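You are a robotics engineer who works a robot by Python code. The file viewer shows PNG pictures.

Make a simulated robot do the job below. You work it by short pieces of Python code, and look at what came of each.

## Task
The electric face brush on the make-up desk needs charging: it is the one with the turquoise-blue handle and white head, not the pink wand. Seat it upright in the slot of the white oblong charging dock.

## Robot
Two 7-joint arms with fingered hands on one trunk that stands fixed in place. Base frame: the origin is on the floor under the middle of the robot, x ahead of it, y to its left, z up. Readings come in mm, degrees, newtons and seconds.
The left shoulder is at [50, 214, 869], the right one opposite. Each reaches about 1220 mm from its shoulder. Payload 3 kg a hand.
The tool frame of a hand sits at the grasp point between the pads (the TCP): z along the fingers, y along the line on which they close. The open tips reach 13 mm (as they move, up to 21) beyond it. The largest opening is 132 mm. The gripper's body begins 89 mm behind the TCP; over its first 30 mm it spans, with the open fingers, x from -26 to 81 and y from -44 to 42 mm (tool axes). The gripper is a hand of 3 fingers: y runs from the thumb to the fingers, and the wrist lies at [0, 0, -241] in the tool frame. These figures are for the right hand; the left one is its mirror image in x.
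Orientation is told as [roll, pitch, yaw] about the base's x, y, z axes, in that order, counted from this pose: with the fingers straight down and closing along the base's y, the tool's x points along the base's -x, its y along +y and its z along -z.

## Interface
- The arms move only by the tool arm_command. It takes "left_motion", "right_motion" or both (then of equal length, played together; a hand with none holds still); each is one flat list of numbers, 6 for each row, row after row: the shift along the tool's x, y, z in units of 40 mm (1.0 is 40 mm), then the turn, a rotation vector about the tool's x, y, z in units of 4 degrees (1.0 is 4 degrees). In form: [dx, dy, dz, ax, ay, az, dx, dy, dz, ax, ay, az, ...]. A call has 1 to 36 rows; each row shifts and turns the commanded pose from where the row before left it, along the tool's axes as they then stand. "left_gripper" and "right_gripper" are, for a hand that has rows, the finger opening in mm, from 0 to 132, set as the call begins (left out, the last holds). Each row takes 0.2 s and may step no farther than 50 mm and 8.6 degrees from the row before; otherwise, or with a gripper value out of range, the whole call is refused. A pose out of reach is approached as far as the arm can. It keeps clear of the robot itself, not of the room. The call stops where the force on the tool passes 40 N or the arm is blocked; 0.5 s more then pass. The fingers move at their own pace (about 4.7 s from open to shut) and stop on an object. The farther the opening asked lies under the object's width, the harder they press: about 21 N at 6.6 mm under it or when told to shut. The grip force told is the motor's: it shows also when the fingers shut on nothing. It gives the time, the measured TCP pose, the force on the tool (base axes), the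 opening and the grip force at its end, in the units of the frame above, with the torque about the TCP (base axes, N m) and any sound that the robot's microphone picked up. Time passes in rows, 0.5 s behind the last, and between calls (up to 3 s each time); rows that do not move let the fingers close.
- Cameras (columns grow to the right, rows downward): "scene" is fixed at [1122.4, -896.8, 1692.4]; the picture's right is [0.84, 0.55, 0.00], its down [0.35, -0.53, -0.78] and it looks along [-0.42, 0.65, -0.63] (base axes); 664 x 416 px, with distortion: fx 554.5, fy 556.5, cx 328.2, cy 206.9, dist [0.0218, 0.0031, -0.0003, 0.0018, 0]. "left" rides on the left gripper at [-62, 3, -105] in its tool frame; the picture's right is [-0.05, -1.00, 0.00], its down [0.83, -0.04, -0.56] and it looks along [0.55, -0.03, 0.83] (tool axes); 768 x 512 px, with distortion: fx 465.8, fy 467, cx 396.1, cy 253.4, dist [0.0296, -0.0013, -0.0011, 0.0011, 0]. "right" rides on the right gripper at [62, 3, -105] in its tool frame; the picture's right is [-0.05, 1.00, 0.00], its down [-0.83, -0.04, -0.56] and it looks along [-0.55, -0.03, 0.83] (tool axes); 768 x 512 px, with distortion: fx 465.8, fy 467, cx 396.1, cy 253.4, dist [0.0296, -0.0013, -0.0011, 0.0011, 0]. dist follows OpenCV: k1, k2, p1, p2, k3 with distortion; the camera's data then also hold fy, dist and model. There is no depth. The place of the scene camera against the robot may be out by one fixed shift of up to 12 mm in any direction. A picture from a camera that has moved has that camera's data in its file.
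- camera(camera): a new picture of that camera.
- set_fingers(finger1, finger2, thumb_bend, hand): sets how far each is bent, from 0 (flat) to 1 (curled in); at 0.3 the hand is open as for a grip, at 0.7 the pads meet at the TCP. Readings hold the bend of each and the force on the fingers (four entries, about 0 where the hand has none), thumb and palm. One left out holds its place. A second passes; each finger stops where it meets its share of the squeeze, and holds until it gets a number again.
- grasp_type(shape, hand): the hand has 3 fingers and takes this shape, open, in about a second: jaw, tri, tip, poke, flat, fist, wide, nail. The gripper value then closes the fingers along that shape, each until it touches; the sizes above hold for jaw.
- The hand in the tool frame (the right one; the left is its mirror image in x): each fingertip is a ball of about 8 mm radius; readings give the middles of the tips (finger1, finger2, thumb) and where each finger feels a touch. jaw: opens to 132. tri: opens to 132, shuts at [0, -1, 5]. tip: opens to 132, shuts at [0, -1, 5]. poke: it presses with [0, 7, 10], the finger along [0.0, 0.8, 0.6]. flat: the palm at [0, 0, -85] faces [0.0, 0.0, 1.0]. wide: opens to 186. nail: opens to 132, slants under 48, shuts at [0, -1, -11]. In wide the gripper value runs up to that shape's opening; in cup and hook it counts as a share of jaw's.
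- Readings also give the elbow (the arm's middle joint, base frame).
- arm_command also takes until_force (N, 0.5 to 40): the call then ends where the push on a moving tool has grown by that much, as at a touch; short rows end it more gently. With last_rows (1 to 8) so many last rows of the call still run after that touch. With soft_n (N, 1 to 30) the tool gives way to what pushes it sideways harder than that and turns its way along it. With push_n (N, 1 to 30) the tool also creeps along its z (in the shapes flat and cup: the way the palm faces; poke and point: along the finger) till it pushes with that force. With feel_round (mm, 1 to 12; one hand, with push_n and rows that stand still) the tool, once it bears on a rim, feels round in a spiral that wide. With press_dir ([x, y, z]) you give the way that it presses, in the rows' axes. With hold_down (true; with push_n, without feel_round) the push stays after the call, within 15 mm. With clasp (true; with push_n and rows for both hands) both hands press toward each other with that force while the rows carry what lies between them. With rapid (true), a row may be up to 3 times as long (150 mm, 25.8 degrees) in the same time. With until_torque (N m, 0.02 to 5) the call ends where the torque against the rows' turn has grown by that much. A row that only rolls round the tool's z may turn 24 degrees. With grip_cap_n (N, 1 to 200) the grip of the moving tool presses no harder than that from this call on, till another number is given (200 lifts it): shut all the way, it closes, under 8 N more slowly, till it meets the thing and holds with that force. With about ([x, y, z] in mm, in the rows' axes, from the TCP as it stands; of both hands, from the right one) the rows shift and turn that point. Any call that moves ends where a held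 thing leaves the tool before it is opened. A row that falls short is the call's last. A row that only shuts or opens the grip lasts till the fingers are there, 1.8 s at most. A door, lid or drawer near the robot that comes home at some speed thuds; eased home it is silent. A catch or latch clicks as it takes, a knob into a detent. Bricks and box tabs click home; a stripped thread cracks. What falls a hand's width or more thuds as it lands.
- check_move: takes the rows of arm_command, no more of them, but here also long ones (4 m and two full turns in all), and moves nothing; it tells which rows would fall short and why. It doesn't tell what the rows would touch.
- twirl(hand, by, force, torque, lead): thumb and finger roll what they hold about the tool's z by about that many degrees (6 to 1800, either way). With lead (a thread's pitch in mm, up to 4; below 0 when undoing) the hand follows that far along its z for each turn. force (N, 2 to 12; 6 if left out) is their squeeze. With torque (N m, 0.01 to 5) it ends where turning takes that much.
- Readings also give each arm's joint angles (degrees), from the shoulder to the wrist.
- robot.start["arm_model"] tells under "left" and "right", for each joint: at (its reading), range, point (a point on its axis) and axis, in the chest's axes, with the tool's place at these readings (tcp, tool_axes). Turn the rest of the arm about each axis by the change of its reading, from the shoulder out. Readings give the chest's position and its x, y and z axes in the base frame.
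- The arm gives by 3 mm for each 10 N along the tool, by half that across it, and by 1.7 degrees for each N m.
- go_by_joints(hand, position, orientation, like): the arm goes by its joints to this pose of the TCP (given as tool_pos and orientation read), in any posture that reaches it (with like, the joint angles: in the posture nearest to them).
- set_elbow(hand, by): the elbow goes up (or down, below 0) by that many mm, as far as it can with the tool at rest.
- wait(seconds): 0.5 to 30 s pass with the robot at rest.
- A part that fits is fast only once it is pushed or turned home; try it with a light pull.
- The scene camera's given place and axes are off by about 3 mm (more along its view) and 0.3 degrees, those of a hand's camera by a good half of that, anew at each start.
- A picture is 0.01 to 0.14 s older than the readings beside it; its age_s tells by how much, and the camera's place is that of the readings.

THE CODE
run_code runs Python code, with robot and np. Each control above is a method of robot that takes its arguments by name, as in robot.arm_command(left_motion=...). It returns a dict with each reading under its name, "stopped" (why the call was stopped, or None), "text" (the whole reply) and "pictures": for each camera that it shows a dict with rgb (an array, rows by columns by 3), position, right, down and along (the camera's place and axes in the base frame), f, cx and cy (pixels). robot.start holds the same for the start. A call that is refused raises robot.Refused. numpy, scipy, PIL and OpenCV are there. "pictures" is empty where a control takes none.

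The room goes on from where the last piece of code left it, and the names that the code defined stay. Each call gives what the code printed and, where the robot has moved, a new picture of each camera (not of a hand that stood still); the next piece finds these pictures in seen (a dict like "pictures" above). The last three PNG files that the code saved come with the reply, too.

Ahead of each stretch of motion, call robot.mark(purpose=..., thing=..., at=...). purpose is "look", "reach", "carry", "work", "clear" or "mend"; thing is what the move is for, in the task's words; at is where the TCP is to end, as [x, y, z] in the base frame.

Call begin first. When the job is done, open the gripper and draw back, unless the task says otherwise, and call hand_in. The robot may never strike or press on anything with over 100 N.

Request:
begin()

```text
The code runs in /workdir/runs/start0.
t: 0.0
left_tool_pos: [618.6, 118.4, 1098.1]
left_orientation: [0.0, -0.1, -14.2]
left_contact_force: [0.7, 0.6, -0.8]
left_wrist_torque: [-0.03, 0.02, 0.02]
left_opening: 131.8
left_finger_force: 0.1
left_shape: jaw
left_bend: [0.3, 0.3, 0.3]
left_finger forces: [0.1, 0.0, 0.1, 0.1, 0.0, 0.1]
left_fingertips: [[-11.9, 73.9, 4.4], [11.2, 74.1, 4.5], [0.0, -75.4, 3.9]]
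left_joint angles: [-13.1, 9.3, 2.3, 14.1, -4.1, 31.9, 86.3]
left_elbow: [374.4, 161.1, 1423.9]
right_tool_pos: [454.1, -278.8, 1145.5]
right_orientation: [0.0, 0.0, -14.1]
right_contact_force: [-0.4, -0.5, -0.2]
right_wrist_torque: [-0.02, 0.01, 0.02]
right_opening: 131.9
right_finger_force: 0.0
right_shape: jaw
right_bend: [0.3, 0.3, 0.3]
right_finger forces: [0.1, 0.1, 0.1, 0.0, 0.0, 0.0]
right_fingertips: [[11.9, 74.2, 5.3], [-12.2, 75.0, 4.9], [0.3, -75.1, 4.0]]
right_joint angles: [8.7, 0.6, 0.3, 21.7, -0.5, 30.5, -84.5]
right_elbow: [210.2, -242.3, 1486.7]
chest position: [0.3, 0.3, 953.3]
chest axes: [[1.0, 0.0, 0.0], [0.0, 1.0, 0.0], [0.0, 0.0, 1.0]]
at 0 s; pictures: scene, right, left
```

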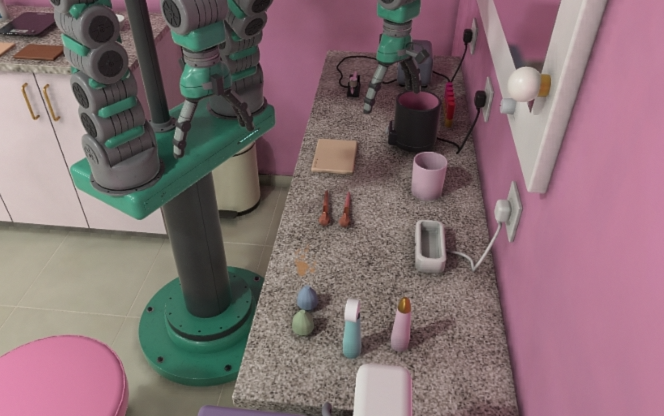

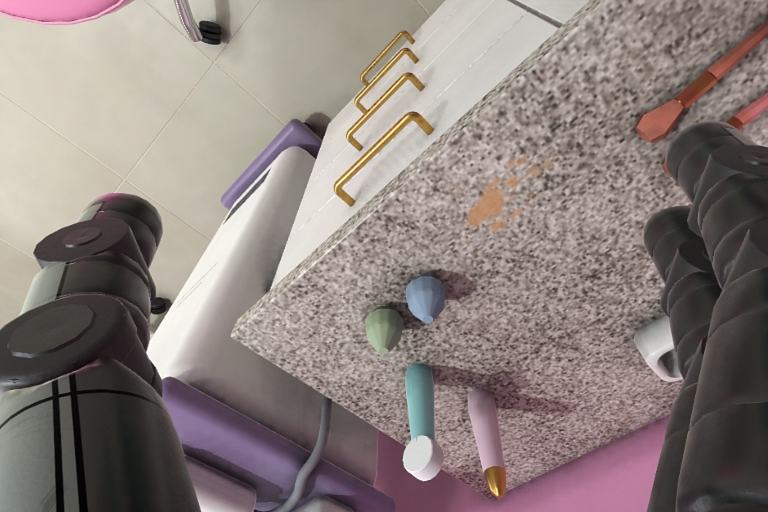

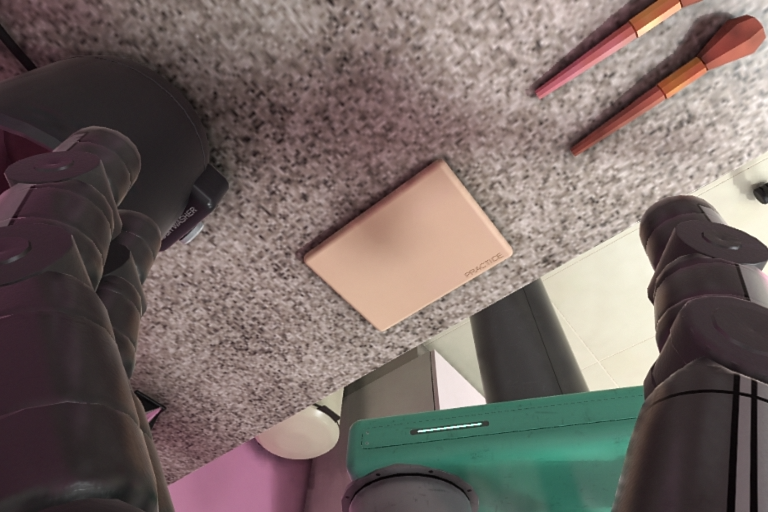

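```python
import cv2, json
from PIL import Image
from scipy.spatial.transform import Rotation as Rot
S=robot.start
print(S.keys())
for k,p in S['pictures'].items():
    print(k,{a:b for a,b in p.items() if a!='rgb'})
print(S['arm_model'])
def crop(p,x0,y0,x1,y1,s,name):
    im=Image.fromarray(np.asarray(p['rgb']).astype(np.uint8)).crop((x0,y0,x1,y1)).resize(((x1-x0)*s,(y1-y0)*s),Image.BICUBIC)
    im.save(name)
P=S['pictures']
crop(P['scene'],280,200,480,380,5,'a.png')
crop(P['right'],350,330,550,510,5,'b.png')
crop(P['scene'],400,210,470,285,12,'c.png')
```

```text
dict_keys(['stopped', 'text', 't', 'left_tool_pos', 'left_orientation', 'left_contact_force', 'left_wrist_torque', 'left_opening', 'left_finger_force', 'left_shape', 'left_bend', 'left_finger forces', 'left_fingertips', 'left_joint angles', 'left_elbow', 'right_tool_pos', 'right_orientation', 'right_contact_force', 'right_wrist_torque', 'right_opening', 'right_finger_force', 'right_shape', 'right_bend', 'right_finger forces', 'right_fingertips', 'right_joint angles', 'right_elbow', 'chest position', 'chest axes', 'pictures', 'arm_model'])
scene {'position': array([1122.4, -896.8, 1692.4]), 'right': array([0.8368, 0.5475, 0.    ]), 'down': array([ 0.3451, -0.5275, -0.7763]), 'along': array([-0.425 ,  0.6496, -0.6304]), 'f': 554.5, 'cx': 328.2, 'cy': 206.9, 'fy': 556.5, 'dist': array([ 0.0218,  0.0031, -0.0003,  0.0018,  0.    ]), 'model': 'radial', 'age_s': 0.096}
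right {'position': array([ 396. , -261. , 1250.2]), 'right': array([2.962e-01, 9.551e-01, 3.000e-04]), 'down': array([ 0.795 , -0.2466,  0.5543]), 'along': array([ 0.5294, -0.1639, -0.8323]), 'f': 465.8, 'cx': 396.1, 'cy': 253.4, 'fy': 467.0, 'dist': array([ 0.0296, -0.0013, -0.0011,  0.0011,  0.    ]), 'model': 'radial', 'age_s': 0.044}
left {'position': array([ 679.8,  106. , 1204. ]), 'right': array([-1.954e-01, -9.808e-01,  1.000e-04]), 'down': array([-0.816 ,  0.1626,  0.5547]), 'along': array([-0.544 ,  0.1083, -0.8321]), 'f': 465.8, 'cx': 396.1, 'cy': 253.4, 'fy': 467.0, 'dist': array([ 0.0296, -0.0013, -0.0011,  0.0011,  0.    ]), 'model': 'radial', 'age_s': 0.027}
{'left': {'at': [-13.1, 9.33, 2.31, 14.09, -4.09, 31.86, 86.31], 'range': [[-141.0, 141.0], [-24.0, 37.0], [-36.0, 36.0], [-17.0, 37.0], [-164.0, 164.0], [-39.0, 39.0], [-172.0, 172.0]], 'point': [[50.0, 213.7, -85.0], [85.6, 205.5, 146.5], [155.4, 192.3, 280.3], [374.8, 163.7, 470.5], [448.9, 149.9, 477.8], [619.0, 118.3, 386.2], [619.0, 118.3, 326.2]], 'axis': [[0.0, 0.0, 1.0], [0.6802, 2.9219, 0.0], [-1.7203, 0.4005, 0.9382], [0.757, 3.9174, -0.2841], [-0.9785, 0.1821, -0.0969], [0.5487, 2.9494, 0.0001], [0.0002, -0.0001, 1.0]], 'slides': [False, False, False, False, False, False, False], 'tcp': [619.0, 118.3, 144.9], 'tool_axes': [[-0.9693, 0.2459, 0.0002], [0.2459, 0.9693, 0.0], [-0.0002, 0.0001, -1.0]]}, 'right': {'at': [8.75, 0.64, 0.26, 21.66, -0.52, 30.48, -84.55], 'range': [[-141.0, 141.0], [-24.0, 37.0], [-36.0, 36.0], [-17.0, 37.0], [-164.0, 164.0], [-39.0, 39.0], [-172.0, 172.0]], 'point': [[50.0, -213.8, -85.0], [52.5, -214.1, 151.5], [57.5, -215.3, 302.9], [211.7, -241.1, 531.1], [286.6, -252.7, 533.0], [454.7, -278.6, 432.6], [454.7, -278.6, 372.6]], 'axis': [[0.0, 0.0, -1.0], [0.4562,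 2.9651, 0.0], [1.9756, -0.3039, -0.0674], [0.6094, 3.9531, 0.0361], [0.988, -0.1525, 0.0251], [0.4578, 2.9649, -0.0001], [0.0002, -0.0001, -1.0]], 'slides': [False, False, False, False, False, False, False], 'tcp': [454.7, -278.6, 191.3], 'tool_axes': [[-0.9693, 0.2458, -0.0002], [0.2458, 0.9693, 0.0], [0.0002, -0.0001, -1.0]]}}
at 0 s; pictures: a.png, b.png, c.png
```

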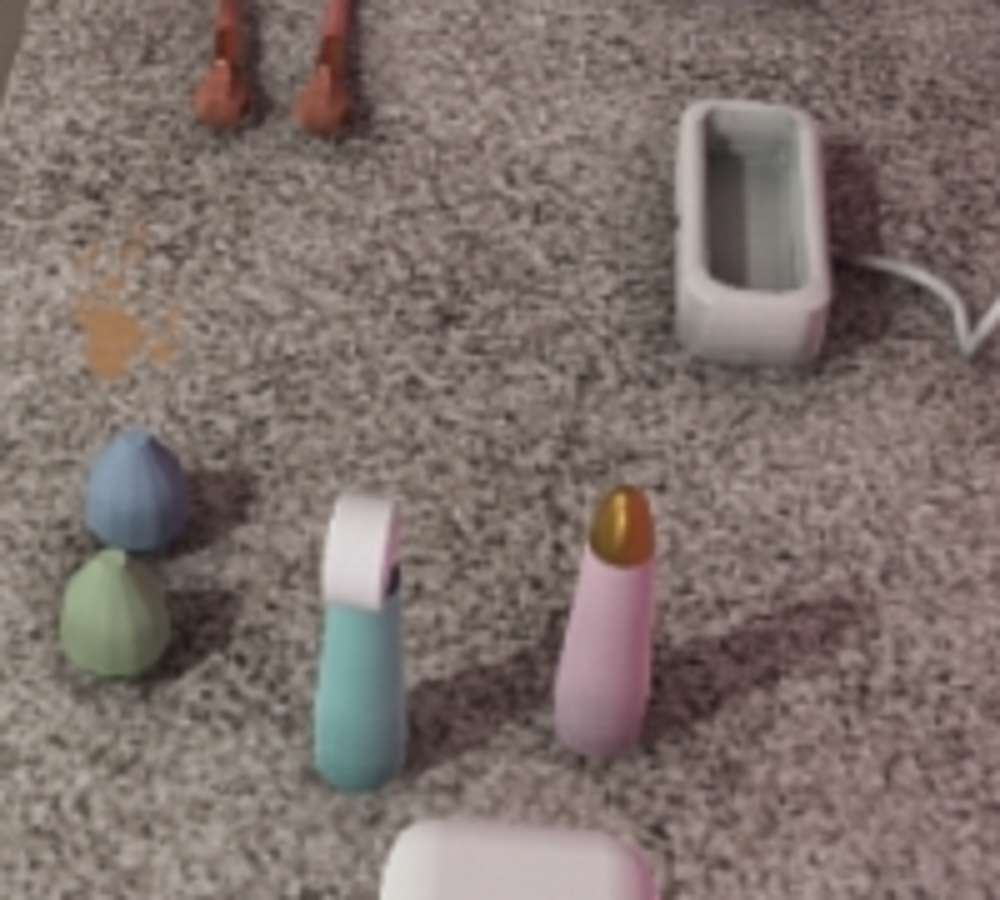

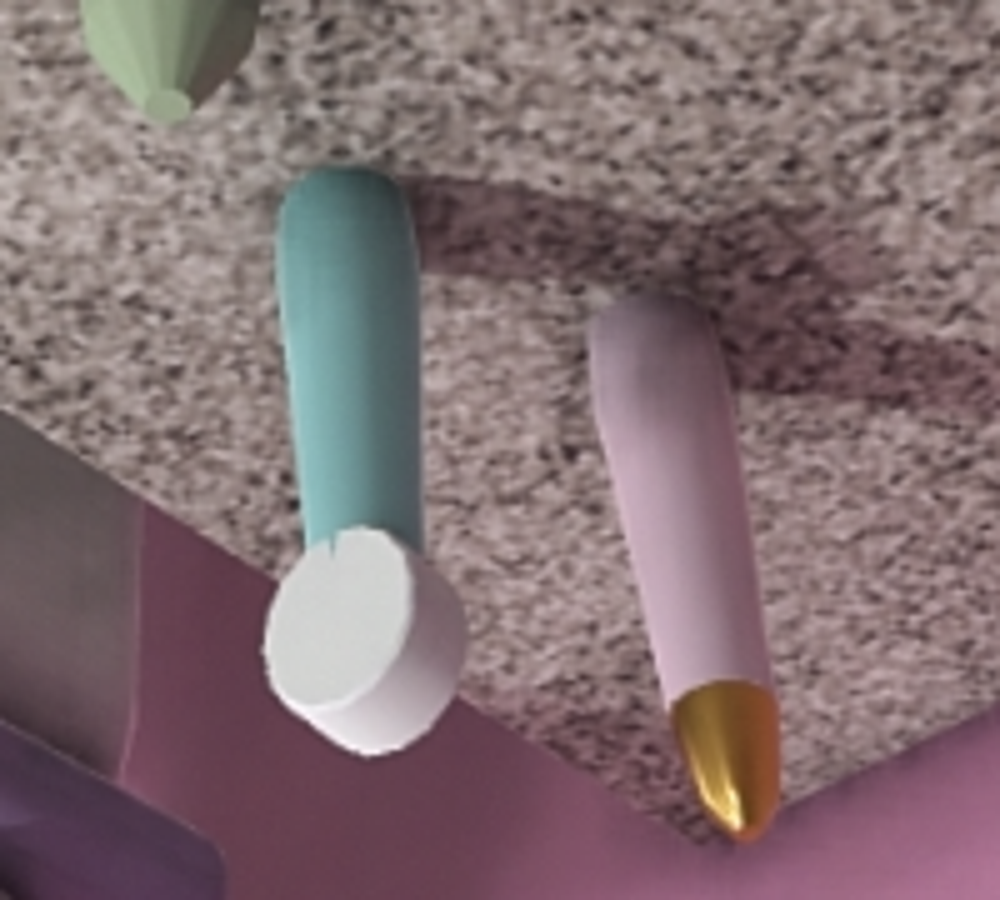

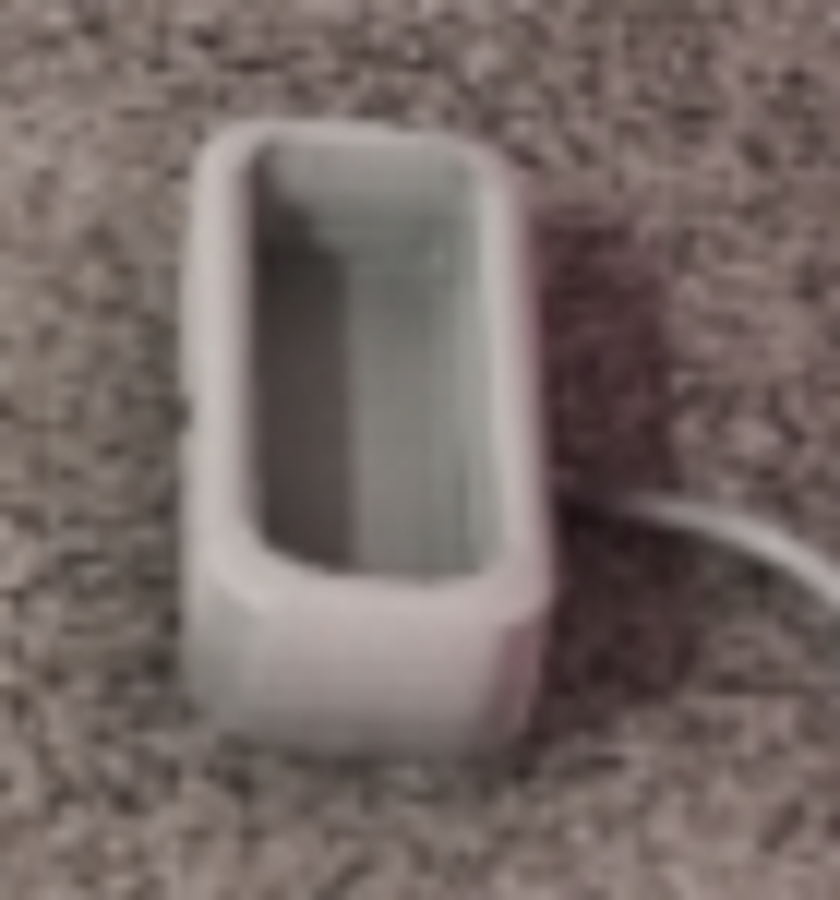

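```python
def Kof(p): return np.array([[p['f'],0,p['cx']],[0,p['fy'],p['cy']],[0,0,1.]])
def Rof(p):
    M=np.array([p['right'],p['down'],p['along']],float).T
    u,s,vt=np.linalg.svd(M); return u@vt
def ray(p,u,v):
    xy=cv2.undistortPoints(np.array([[[u,v]]],float),Kof(p),np.array(p['dist'],float))[0,0]
    d=Rof(p)@np.array([xy[0],xy[1],1]); return np.array(p['position'],float),d/np.linalg.norm(d)
def proj(p,X):
    X=np.atleast_2d(np.array(X,float))
    Xc=(X-p['position'])@Rof(p)
    return cv2.projectPoints(Xc,np.zeros(3),np.zeros(3),Kof(p),np.array(p['dist'],float))[0][:,0]
def onz(p,u,v,z):
    o,d=ray(p,u,v); return o+d*(z-o[2])/d[2]
def tri(*obs):
    A=np.zeros((3,3));b=np.zeros(3);rs=[]
    for p,u,v in obs:
        o,d=ray(p,u,v);M=np.eye(3)-np.outer(d,d);A+=M;b+=M@o;rs.append((o,M))
    X=np.linalg.solve(A,b)
    return X.round(1),[round(float(np.linalg.norm(M@(X-o))),1) for o,M in rs]
np.set_printoptions(suppress=True,precision=2)
sc,rc,lc=P['scene'],P['right'],P['left']
def c(x0,y0,s,u,v): return (x0+u/s-0.5,y0+v/s-0.5)
print('wand tip',tri((sc,*c(280,200,5,626,489)),(rc,*c(350,330,5,742,836))))
print('head centre',tri((sc,*c(280,200,5,361,551)),(rc,*c(350,330,5,366,641))))
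print('green tip',tri((sc,*c(280,200,5,116,556)),(rc,*c(350,330,5,168,105))))
print('stain',tri((sc,*c(280,200,5,161,350)),(rc,498,225)))
print('brush base',tri((sc,*c(280,200,5,358,762)),(rc,*c(350,330,5,346,200))))
print('pal corner',tri((sc,311.5,170),(lc,512,253)),tri((sc,354.5,171.5),(lc,442,160)),tri((sc,357,141),(lc,304,259)),tri((sc,318,139.5),(lc,385,331)))
print('desk corner',tri((sc,234,401),(rc,232,335)))
crop(rc,600,280,720,400,7,'c.png')
crop(sc,180,20,664,416,3,'a.png')
```

```text
wand tip (array([ 885. , -301.1,  985.6]), [1.5, 1.5])
head centre (array([ 818.3, -362.4,  971.7]), [1.5, 1.5])
green tip (array([ 720.2, -371.9,  914.2]), [3.4, 3.4])
stain (array([ 644.3, -232.4,  858.8]), [2.1, 2.1])
brush base (array([ 819.1, -361.2,  855.4]), [2.2, 2.2])
pal corner (array([447.4,  52.5, 871.5]), [3.2, 3.2]) (array([545.5,  99.8, 876.8]), [4.4, 4.4]) (array([478.8, 226.5, 876.5]), [2.9, 2.9]) (array([384.9, 175.8, 876.4]), [2.9, 2.9])
desk corner (array([ 703.1, -551.4,  852.6]), [3.6, 3.6])
at 0 s; pictures: c.png, a.png
```

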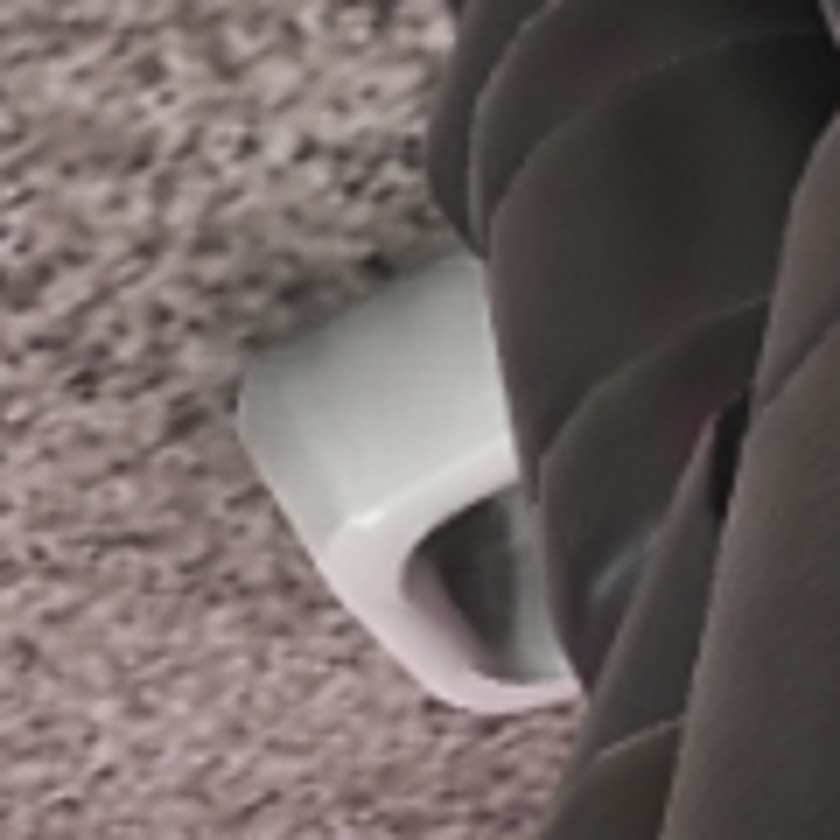

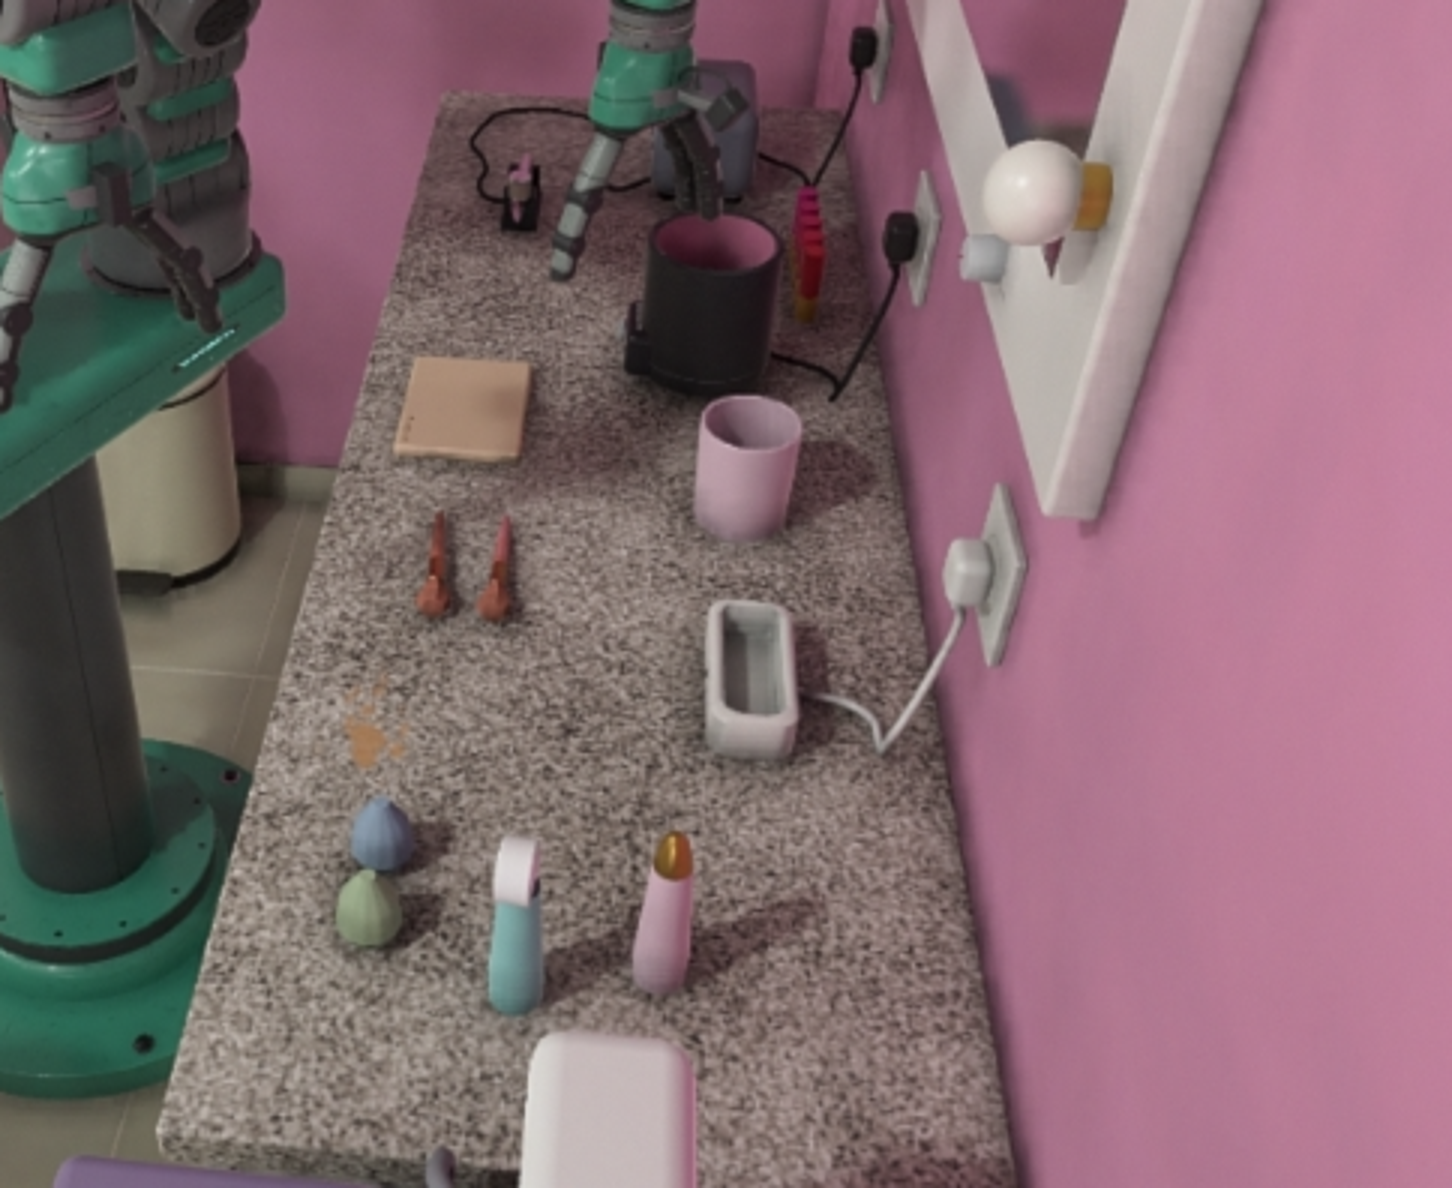

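```python
def ortho(p,z,x0,x1,y0,y1,s=1.0,shift=(0,0,0)):
    xs=np.arange(x0,x1,1/s);ys=np.arange(y0,y1,1/s)
    X,Y=np.meshgrid(xs,ys[::-1])
    W=np.stack([X.ravel(),Y.ravel(),np.full(X.size,z)],1)-np.array(shift)
    Xc=(W-p['position'])@Rof(p)
    x=Xc[:,0]/Xc[:,2];y=Xc[:,1]/Xc[:,2];r2=x*x+y*y;k1,k2,p1,p2,k3=p['dist']
    g=1+k1*r2+k2*r2*r2
    u=p['f']*(x*g+2*p1*x*y+p2*(r2+2*x*x))+p['cx'];v=p['fy']*(y*g+p1*(r2+2*y*y)+2*p2*x*y)+p['cy']
    bad=(Xc[:,2]<=0)|(r2>3);u[bad]=-10
    return cv2.remap(np.asarray(p['rgb']).astype(np.uint8),u.reshape(X.shape).astype(np.float32),v.reshape(X.shape).astype(np.float32),cv2.INTER_CUBIC)
def hp(im):
    g=cv2.cvtColor(im,cv2.COLOR_RGB2GRAY).astype(np.float32);return cv2.GaussianBlur(g,(0,0),1.5)-cv2.GaussianBlur(g,(0,0),8)
def match(pa,pb,z,x,y,h=35,m=25):
    a=hp(ortho(pa,z,x-h,x+h,y-h,y+h));b=hp(ortho(pb,z,x-h-m,x+h+m,y-h-m,y+h+m))
    r=cv2.matchTemplate(b,a,cv2.TM_CCOEFF_NORMED);_,mx,_,(i,j)=cv2.minMaxLoc(r)
    di=dj=0
    if 0<i<2*m and 0<j<2*m:
        di=0.5*(r[j,i-1]-r[j,i+1])/(r[j,i-1]-2*r[j,i]+r[j,i+1]);dj=0.5*(r[j-1,i]-r[j+1,i])/(r[j-1,i]-2*r[j,i]+r[j+1,i])
    return np.array([i+di-m,-(j+dj-m),mx])
for x,y in [(640,-200),(700,-220),(760,-250),(720,-470),(600,-130),(800,-220),(950,-180),(540,-150)]:
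    print('r->s',x,y,match(rc,sc,855,x,y))
for x,y in [(600,50),(620,120),(500,30),(450,270),(650,0),(520,280)]:
    print('l->s',x,y,match(lc,sc,855,x,y))
for x,y in [(500,-90),(490,-50),(520,-110)]:
    print('r->l',x,y,match(rc,lc,855,x,y,h=18))
ims=[ortho(p,855,350,1150,-650,300,0.7) for p in (sc,rc,lc)]
Image.fromarray(np.hstack(ims)).save('a.png')
print('dock near-left inner',tri((sc,*c(400,210,12,265,555)),(rc,*c(600,280,7,403,575))))
print('dock near-right inner',tri((sc,*c(400,210,12,490,572)),(rc,*c(600,280,7,510,683))))
for z in (900,1000,1100,1200,1300): print(z,onz(sc,357,366,z),onz(sc,411,368,z),onz(sc,411,415,z),onz(sc,354,415,z),onz(sc,327,405,z),proj(rc,onz(sc,357,366,z)),proj(rc,onz(sc,327,405,z)))
crop(rc,130,350,430,512,4,'b.png')
crop(sc,280,350,440,416,7,'c.png')
```

```text
r->s 640 -200 [-0.27  6.58  0.92]
r->s 700 -220 [-0.86  6.6   0.93]
r->s 760 -250 [-1.17  6.78  0.4 ]
r->s 720 -470 [-2.97  9.91  0.95]
r->s 600 -130 [0.48 6.35 0.85]
r->s 800 -220 [-1.81  5.87  0.94]
r->s 950 -180 [-2.67  4.54  0.93]
r->s 540 -150 [0.92 6.76 0.91]
l->s 600 50 [ 2.03 10.74  0.63]
l->s 620 120 [2.24 9.68 0.37]
l->s 500 30 [ 3.22 11.78  0.78]
l->s 450 270 [4.32 9.31 0.63]
l->s 650 0 [ 0.61 11.48  0.24]
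l->s 520 280 [4.72 9.34 0.46]
r->l 500 -90 [-25.    10.     0.72]
r->l 490 -50 [ 25.  -11.    0.4]
r->l 520 -110 [-1.46 -6.68  0.52]
dock near-left inner (array([ 833.6, -106.8,  898.4]), [0.4, 0.4])
dock near-right inner (array([866.7, -89.3, 896.6]), [1.5, 1.5])
900 [ 858.93 -406.28  900.  ] [ 936.11 -360.15  900.  ] [ 974.01 -436.34  900.  ] [ 900.37 -484.85  900.  ] [ 856.13 -493.64  900.  ] [[394.7  428.69]] [[326.   440.69]]
1000 [ 892.18 -468.19 1000.  ] [ 959.62 -427.88 1000.  ] [ 992.73 -494.45 1000.  ] [ 928.39 -536.84 1000.  ] [ 889.73 -544.51 1000.  ] [[348.79 539.72]] [[282.59 549.38]]
1100 [ 925.43 -530.09 1100.  ] [ 983.13 -495.6  1100.  ] [1011.46 -552.56 1100.  ] [ 956.41 -588.83 1100.  ] [ 923.34 -595.39 1100.  ] [[290.34 681.96]] [[226.89 688.98]]
1200 [ 958.68 -591.99 1200.  ] [1006.64 -563.33 1200.  ] [1030.19 -610.67 1200.  ] [ 984.43 -640.81 1200.  ] [ 956.94 -646.27 1200.  ] [[212.35 872.96]] [[152.07 876.76]]
1300 [ 991.93 -653.89 1300.  ] [1030.15 -631.05 1300.  ] [1048.91 -668.78 1300.  ] [1012.45 -692.8  1300.  ] [ 990.54 -697.15 1300.  ] [[ 101.95 1144.6 ]] [[  45.74 1143.99]]
at 0 s; pictures: a.png, b.png, c.png
```

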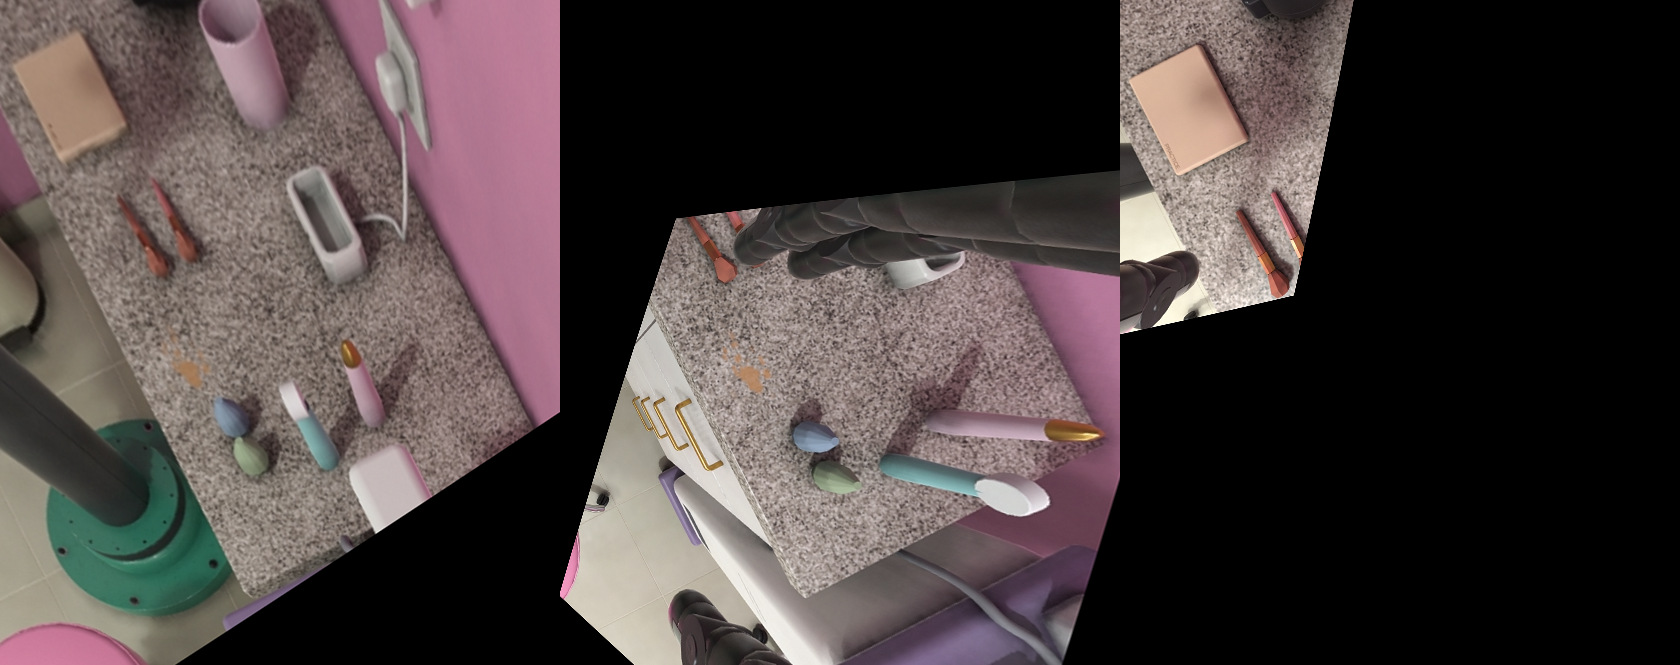

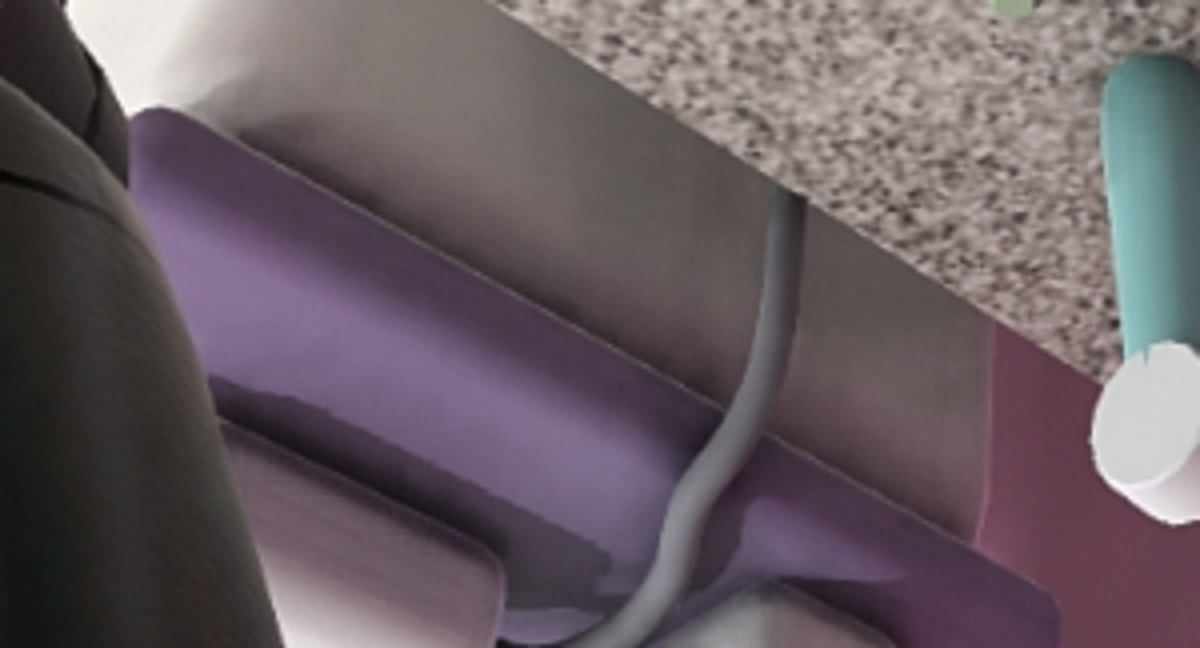

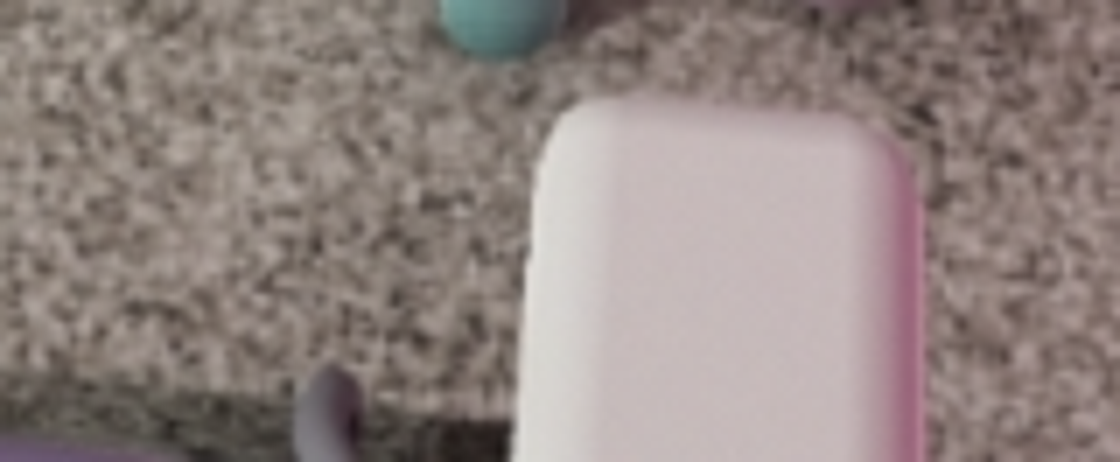

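```python
from scipy.optimize import least_squares
def corr(pa,pb,z,pts,thr=0.75,h=25,m=18):
    out=[]
    for x,y in pts:
        ua=proj(pa,[x,y,z])[0]
        H,W=np.asarray(pa['rgb']).shape[:2]
        if not(15<ua[0]<W-15 and 15<ua[1]<H-15): continue
        d=match(pa,pb,z,x,y,h=h,m=m)
        if d[2]>thr and abs(d[0])<m-1 and abs(d[1])<m-1:
            out.append((ua,proj(pb,[x+d[0],y+d[1],z])[0]))
    return out
nrm=np.array([0.892,0.451,0]);nrm/=np.linalg.norm(nrm);alo=np.array([-nrm[1],nrm[0],0])
grid=[(x,y) for x in range(360,1100,30) for y in range(-540,420,30) if 410<x*nrm[0]+y*nrm[1]<825 and x*alo[0]+y*alo[1]>-780]
C=[('r','s',corr(rc,sc,855,grid,0.85)),('l','s',corr(lc,sc,855,grid,0.7))]
print([len(x[2]) for x in C])
def adj(p,d):
    q=dict(p);R=Rot.from_rotvec(np.radians(d[3:])).as_matrix()@Rof(p)
    q['position']=np.array(p['position'])+d[:3];q['right'],q['down'],q['along']=R.T;return q
def res(x):
    cams={'s':adj(sc,x[:6]),'r':adj(rc,x[6:12]),'l':adj(lc,x[12:18])};z=x[18];r=[]
    for a,b,L in C:
        for ua,ub in L: r+=list((onz(cams[a],*ua,z)-onz(cams[b],*ub,z))[:2]/0.5)
    r+=list(x[:3]/7)+list(x[3:6]/0.25)+list(x[6:9]/1.5)+list(x[9:12]/0.15)+list(x[12:15]/1.5)+list(x[15:18]/0.15)
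    return np.array(r)
x0=np.zeros(19);x0[18]=855
sol=least_squares(res,x0,loss='soft_l1',diff_step=None);print(sol.x,np.median(abs(sol.fun)))
sc2,rc2=adj(sc,sol.x[:6]),adj(rc,sol.x[6:12]);zd=sol.x[18]
print('head centre',tri((sc2,*c(280,200,5,361,551)),(rc2,*c(350,330,5,366,641))))
print('wand tip',tri((sc2,*c(280,200,5,626,489)),(rc2,*c(350,330,5,742,836))))
print('brush base',tri((sc2,*c(280,200,5,358,762)),(rc2,*c(350,330,5,346,200))))
print('dock near-left inner',tri((sc2,*c(400,210,12,265,555)),(rc2,*c(600,280,7,403,575))))
print('dock near-right inner',tri((sc2,*c(400,210,12,490,572)),(rc2,*c(600,280,7,510,683))))
def na(X): return np.array([X@nrm,X@alo,X[2]])
e=[onz(sc2,*c(180,20,3,u,v),zd) for u,v in [(1013,1180),(842,110),(160,1125),(443,92)]]
print([na(x) for x in e])
def onn(p,u,v,nv):
    o,d=ray(p,u,v);return o+d*(nv-o@nrm)/(d@nrm)
nw=na(e[0])[0]+5
for name,u,v,off in [('mirror corner wall',1093,518,0),('mirror corner front',1043,515,30),('bulb base',1110,195,30),('bulb',1035,192,70),('knob',983,258,45),('plug',968,572,25),('socket',1003,572,3)]:
    print(name,[na(onn(sc2,*c(180,20,3,u,v),nw-off+k)) for k in (-10,0,10)])
crop(sc,335,290,375,365,12,'a.png')
```

```text
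[83, 53]
[ -5.9   -0.61   4.63  -0.05  -0.19   0.15   1.32  -0.41  -0.52   0.24
  -0.15  -0.09  -0.92   0.44   0.32   0.03   0.07  -0.02 862.8 ] 0.1748550287144326
head centre (array([ 813.9, -362.4,  974.8]), [0.3, 0.3])
wand tip (array([ 880.1, -301.5,  989.1]), [0.3, 0.3])
brush base (array([ 815.6, -361.3,  859.1]), [0.1, 0.1])
dock near-left inner (array([ 829.2, -109.6,  904.1]), [0.9, 0.9])
dock near-right inner (array([862.2, -92.3, 902.3]), [0.4, 0.4])
[array([ 843.11, -779.06,  862.8 ]), array([845.86, 601.89, 862.8 ]), array([ 374.33, -801.17,  862.8 ]), array([371.7 , 599.35, 862.8 ])]
mirror corner wall [array([ 838.11, -612.3 , 1187.52]), array([ 848.11, -584.22, 1166.86]), array([ 858.11, -556.15, 1146.2 ])]
mirror corner front [array([ 808.11, -630.69, 1200.81]), array([ 818.11, -599.59, 1177.9 ]), array([ 828.11, -568.48, 1155.  ])]
bulb base [array([ 808.11, -596.07, 1353.14]), array([ 818.11, -563.36, 1337.26]), array([ 828.11, -530.66, 1321.39])]
bulb [array([ 768.11, -625.92, 1367.34]), array([ 778.11, -587.5 , 1348.68]), array([ 788.11, -549.08, 1330.01])]
knob [array([ 793.11, -457.97, 1245.25]), array([ 803.11, -415.98, 1222.84]), array([ 813.11, -373.99, 1200.44])]
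plug [array([ 813.11, -512.84, 1068.71]), array([ 823.11, -477.12, 1040.37]), array([ 833.11, -441.4 , 1012.02])]
socket [array([ 835.11, -505.37, 1064.69]), array([ 845.11, -472.56, 1038.74]), array([ 855.11, -439.76, 1012.78])]
at 0 s; pictures: a.png
```

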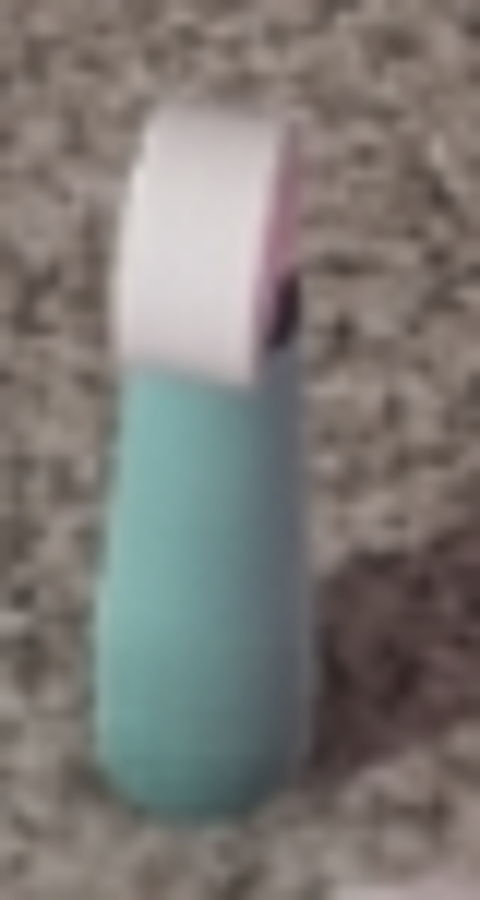

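```python
R0=np.diag([-1.,1,-1])
def Rrpy(o): return Rot.from_euler('xyz',o,degrees=True).as_matrix()@R0
def pose(r): return np.array(r['right_tool_pos'],float),Rrpy(r['right_orientation'])
def rows_from(p0,Ra,poses):
    out=[]
    for p,R in poses:
        out+=list(Ra.T@(p-p0)/40)+list(np.degrees(Rot.from_matrix(Ra.T@R).as_rotvec())/4)
        p0,Ra=p,R
    return [float(v) for v in out]
from math import comb
def path(p0,Ra,ctrl,Rb,n,rot=(0,1)):
    Cp=np.array([p0]+list(ctrl),float);k=len(Cp)-1
    t=np.linspace(0,1,400);B=sum(comb(k,i)*(t**i*(1-t)**(k-i))[:,None]*Cp[i] for i in range(k+1))
    L=np.r_[0,np.cumsum(np.linalg.norm(np.diff(B,axis=0),axis=1))];L/=L[-1]
    rv=Rot.from_matrix(Ra.T@Rb).as_rotvec();out=[]
    for i in range(1,n+1):
        u=i/n;s=u*u*(3-2*u)
        w=np.clip((s-rot[0])/(rot[1]-rot[0]),0,1)
        out.append((np.array([np.interp(s,L,B[:,j]) for j in range(3)]),Ra@Rot.from_rotvec(rv*w).as_matrix()))
    return out
def show(r):
    print('stopped',r['stopped'])
    print('\n'.join(l for l in r['text'].split('\n') if not l.startswith(('left','chest'))))
p0,Ra=pose(S)
Rg=Rrpy([0,0,-66])
print(robot.check_move(right_motion=rows_from(p0,Ra,[(np.array(q,float),Rg) for q in [(814,-362,1040),(814,-362,945),(814,-362,1015),(826,-56,1015),(826,-56,945),(826,-56,1050),(700,-120,1120)]]))['text'])
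for u,v in [(250,160),(480,170),(500,570),(255,545),(370,135),(380,580),(245,350),(495,370),(190,350),(540,370)]:
    print(na(onz(sc2,*c(400,210,12,u,v),903)))
```

```text
right hand would fall short: row 1, 2, 3, 4, 5, 6, 7 (row 1: joint 6 at its end (1 is at the shoulder); short by 61.0 mm and 8.0 degrees; another posture of the arm reaches the last pose)
right fingertips at the last pose, as now bent (base frame): [[764.0, -79.0, 1115.0], [774.0, -101.0, 1115.0], [632.0, -151.0, 1116.0]]
[ 689.07 -369.    903.  ]
[ 730.49 -366.93  903.  ]
[ 729.61 -470.97  903.  ]
[ 688.46 -469.73  903.  ]
[ 710.94 -359.42  903.  ]
[ 709.34 -475.78  903.  ]
[ 687.46 -420.53  903.  ]
[ 730.91 -420.63  903.  ]
[ 677.85 -421.66  903.  ]
[ 738.74 -419.7   903.  ]
at 0 s; pictures: scene
```

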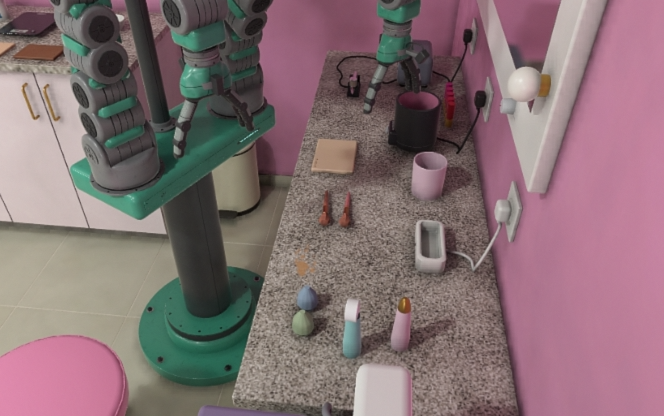

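```python
def Rside(psi,phi,roll=180):
    return Rot.from_euler('z',psi,degrees=True).as_matrix()@Rot.from_euler('y',-(90-phi),degrees=True).as_matrix()@R0@Rot.from_euler('z',roll,degrees=True).as_matrix()
def trap(u,a=0.2):
    u=float(np.clip(u,0,1));v=1/(1-a)
    return v*u*u/(2*a) if u<a else (1-v*(1-u)**2/(2*a) if u>1-a else v*(u-a/2))
def bez(Cp):
    Cp=np.array(Cp,float);k=len(Cp)-1
    t=np.linspace(0,1,400);B=sum(comb(k,i)*(t**i*(1-t)**(k-i))[:,None]*Cp[i] for i in range(k+1))
    L=np.r_[0,np.cumsum(np.linalg.norm(np.diff(B,axis=0),axis=1))];L/=L[-1]
    return lambda s:np.array([np.interp(s,L,B[:,j]) for j in range(3)])
green=tri((sc2,*c(280,200,5,116,556)),(rc2,*c(350,330,5,168,105)))[0]
blue=tri((sc2,*c(280,200,5,138,432)),(rc2,428,320))[0];print(green,blue)
pre=np.array([762,-352,958.])
f=bez([p0,(600,-318,1130),(680,-336,1010),pre]);N=32;NR=28
plan=[(f(trap(i/N,0.3)),Rside(-14.1+3.1*trap(i/NR,.15),90-70*trap(i/NR,.15),180*trap(i/NR,.15))) for i in range(1,N+1)]
rows=rows_from(p0,Ra,plan);A=np.array(rows).reshape(-1,6)
print(np.linalg.norm(A[:,:3],axis=1).max()*40,np.linalg.norm(A[:,3:],axis=1).max()*4)
def boxd(p,R,X,lo=(-28,-65,-138),hi=(28,65,21)):
    q=R.T@(X-p);return np.linalg.norm(q-np.clip(q,lo,hi))
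print([round(min(boxd(p,R,X) for p,R in plan)) for X in (green,blue,np.array([814,-362,975]))])
print(robot.check_move(right_motion=rows)['text'])
more=[(np.array(q,float),Rside(ps,20)) for q,ps in [((808,-361,931),-11),((808,-361,1000),-11),((812,-200,1000),-5),((816,-54,1000),0),((816,-54,940),0),((730,-54,990),0)]]
print(robot.check_move(right_motion=rows_from(p0,Ra,plan[1::2]+more))['text'])
am=S['arm_model']['right']
def fk(q):
    p=np.array(am['tcp'],float);R=np.array(am['tool_axes'],float).T
    for j in range(6,-1,-1):
        M=Rot.from_rotvec(np.array(am['axis'][j])*np.radians(q[j]-am['at'][j])).as_matrix();o=np.array(am['point'][j])
        p=o+M@(p-o);R=M@R
    return p+np.array(S['chest position']),R
q=np.array(am['at'],float);lo,hi=np.array(am['range']).T
for i,(p,R) in enumerate(plan+more):
    qq=q.copy()
    def rr(x):
        a,b=fk(x);return np.r_[a-p,np.degrees(Rot.from_matrix(R.T@b).as_rotvec())*3,0.05*(x-qq)]
    q=least_squares(rr,q,bounds=(lo,hi)).x
    if i%3==0 or i>30: print(i,q)
```

```text
[ 716.9 -372.1  917.6] [ 689.9 -319.   919. ]
16.702394475281267 8.054131865570493
[24, 35, 24]
every row is in reach
right fingertips at the last pose, as now bent (base frame): [[757.0, -427.0, 967.0], [749.0, -425.0, 945.0], [781.0, -279.0, 956.0]]
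every row is in reach
right fingertips at the last pose, as now bent (base frame): [[740.0, -129.0, 999.0], [732.0, -128.0, 977.0], [735.0, 21.0, 988.0]]
0 [  8.94   0.57   0.17  21.7   -0.36  30.38 -83.97]
3 [ 11.24   0.21  -1.88  22.28   3.49  28.22 -72.91]
6 [ 14.95  -0.05  -5.02  23.13  10.55  24.42 -54.95]
9 [ 18.33   0.57  -7.62  23.68  18.26  20.23 -37.67]
12 [ 20.88   1.86  -9.22  24.35  26.62  15.35 -22.  ]
15 [ 21.9    3.9   -8.11  25.3   35.1    9.53 -10.59]
18 [17.92  7.23  2.   26.17 37.34  1.82 -7.09]
21 [ 6.03  9.9  21.39 24.94 22.39 -4.15 -1.47]
24 [-6.6   9.9  36.   21.39 -0.29 -4.23 18.15]
27 [-11.9   10.58  36.    19.16 -13.94  -3.48  42.4 ]
30 [-14.18  10.92  36.    18.03 -16.69  -2.72  46.47]
31 [-14.35  10.95  36.    17.95 -16.9   -2.67  46.78]
32 [-14.04  15.24  25.28  15.38 -23.02  -1.6   77.04]
33 [-4.52 13.43 19.17 17.24 -5.21 -1.07 64.88]
34 [-9.27 14.07 12.36 19.06 17.02 -3.93 55.37]
35 [-17.4   15.28   8.86  18.18  36.91  -4.62  43.83]
36 [-18.1   17.39   8.25  17.37  30.57  -5.29  52.57]
37 [-19.23  13.36   9.12  23.3   24.09  -9.62  57.85]
at 0 s; pictures: scene
```

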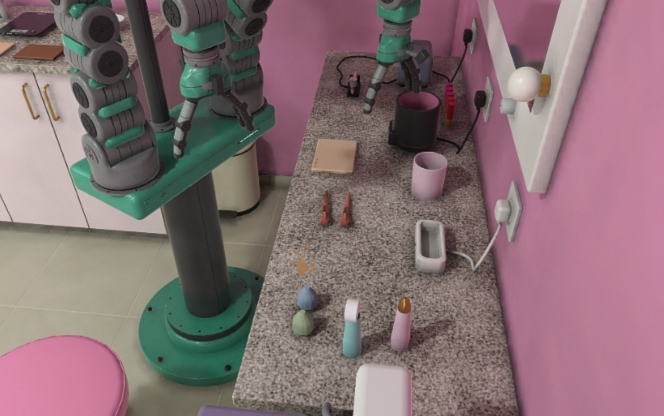

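```python
robot.mark(purpose="reach",thing="electric face brush",at=[808,-361,931])
r=robot.arm_command(right_motion=rows,right_gripper=66)
show(r)
cmd=plan[-1]
```

```text
stopped None
t: 6.8
right_tool_pos: [763.4, -351.8, 957.9]
right_orientation: [0.4, 70.0, 169.4]
right_contact_force: [-0.3, -0.2, 0.1]
right_wrist_torque: [-0.02, 0.0, 0.01]
right_opening: 66.4
right_finger_force: 0.1
right_shape: jaw
right_bend: [0.5, 0.5, 0.5]
right_finger forces: [0.0, 0.0, 0.0, 0.0, 0.0, 0.0]
right_fingertips: [[12.3, 40.3, 5.3], [-11.8, 41.1, 5.9], [-0.3, -42.4, 4.1]]
right_joint angles: [4.4, 9.2, 29.1, 32.8, -3.9, -16.8, 37.0]
right_elbow: [342.0, -409.5, 1215.3]
right joints allow a turn about the tool's z of: [140.0, -320.0]
at 7 s; pictures: scene, right
```

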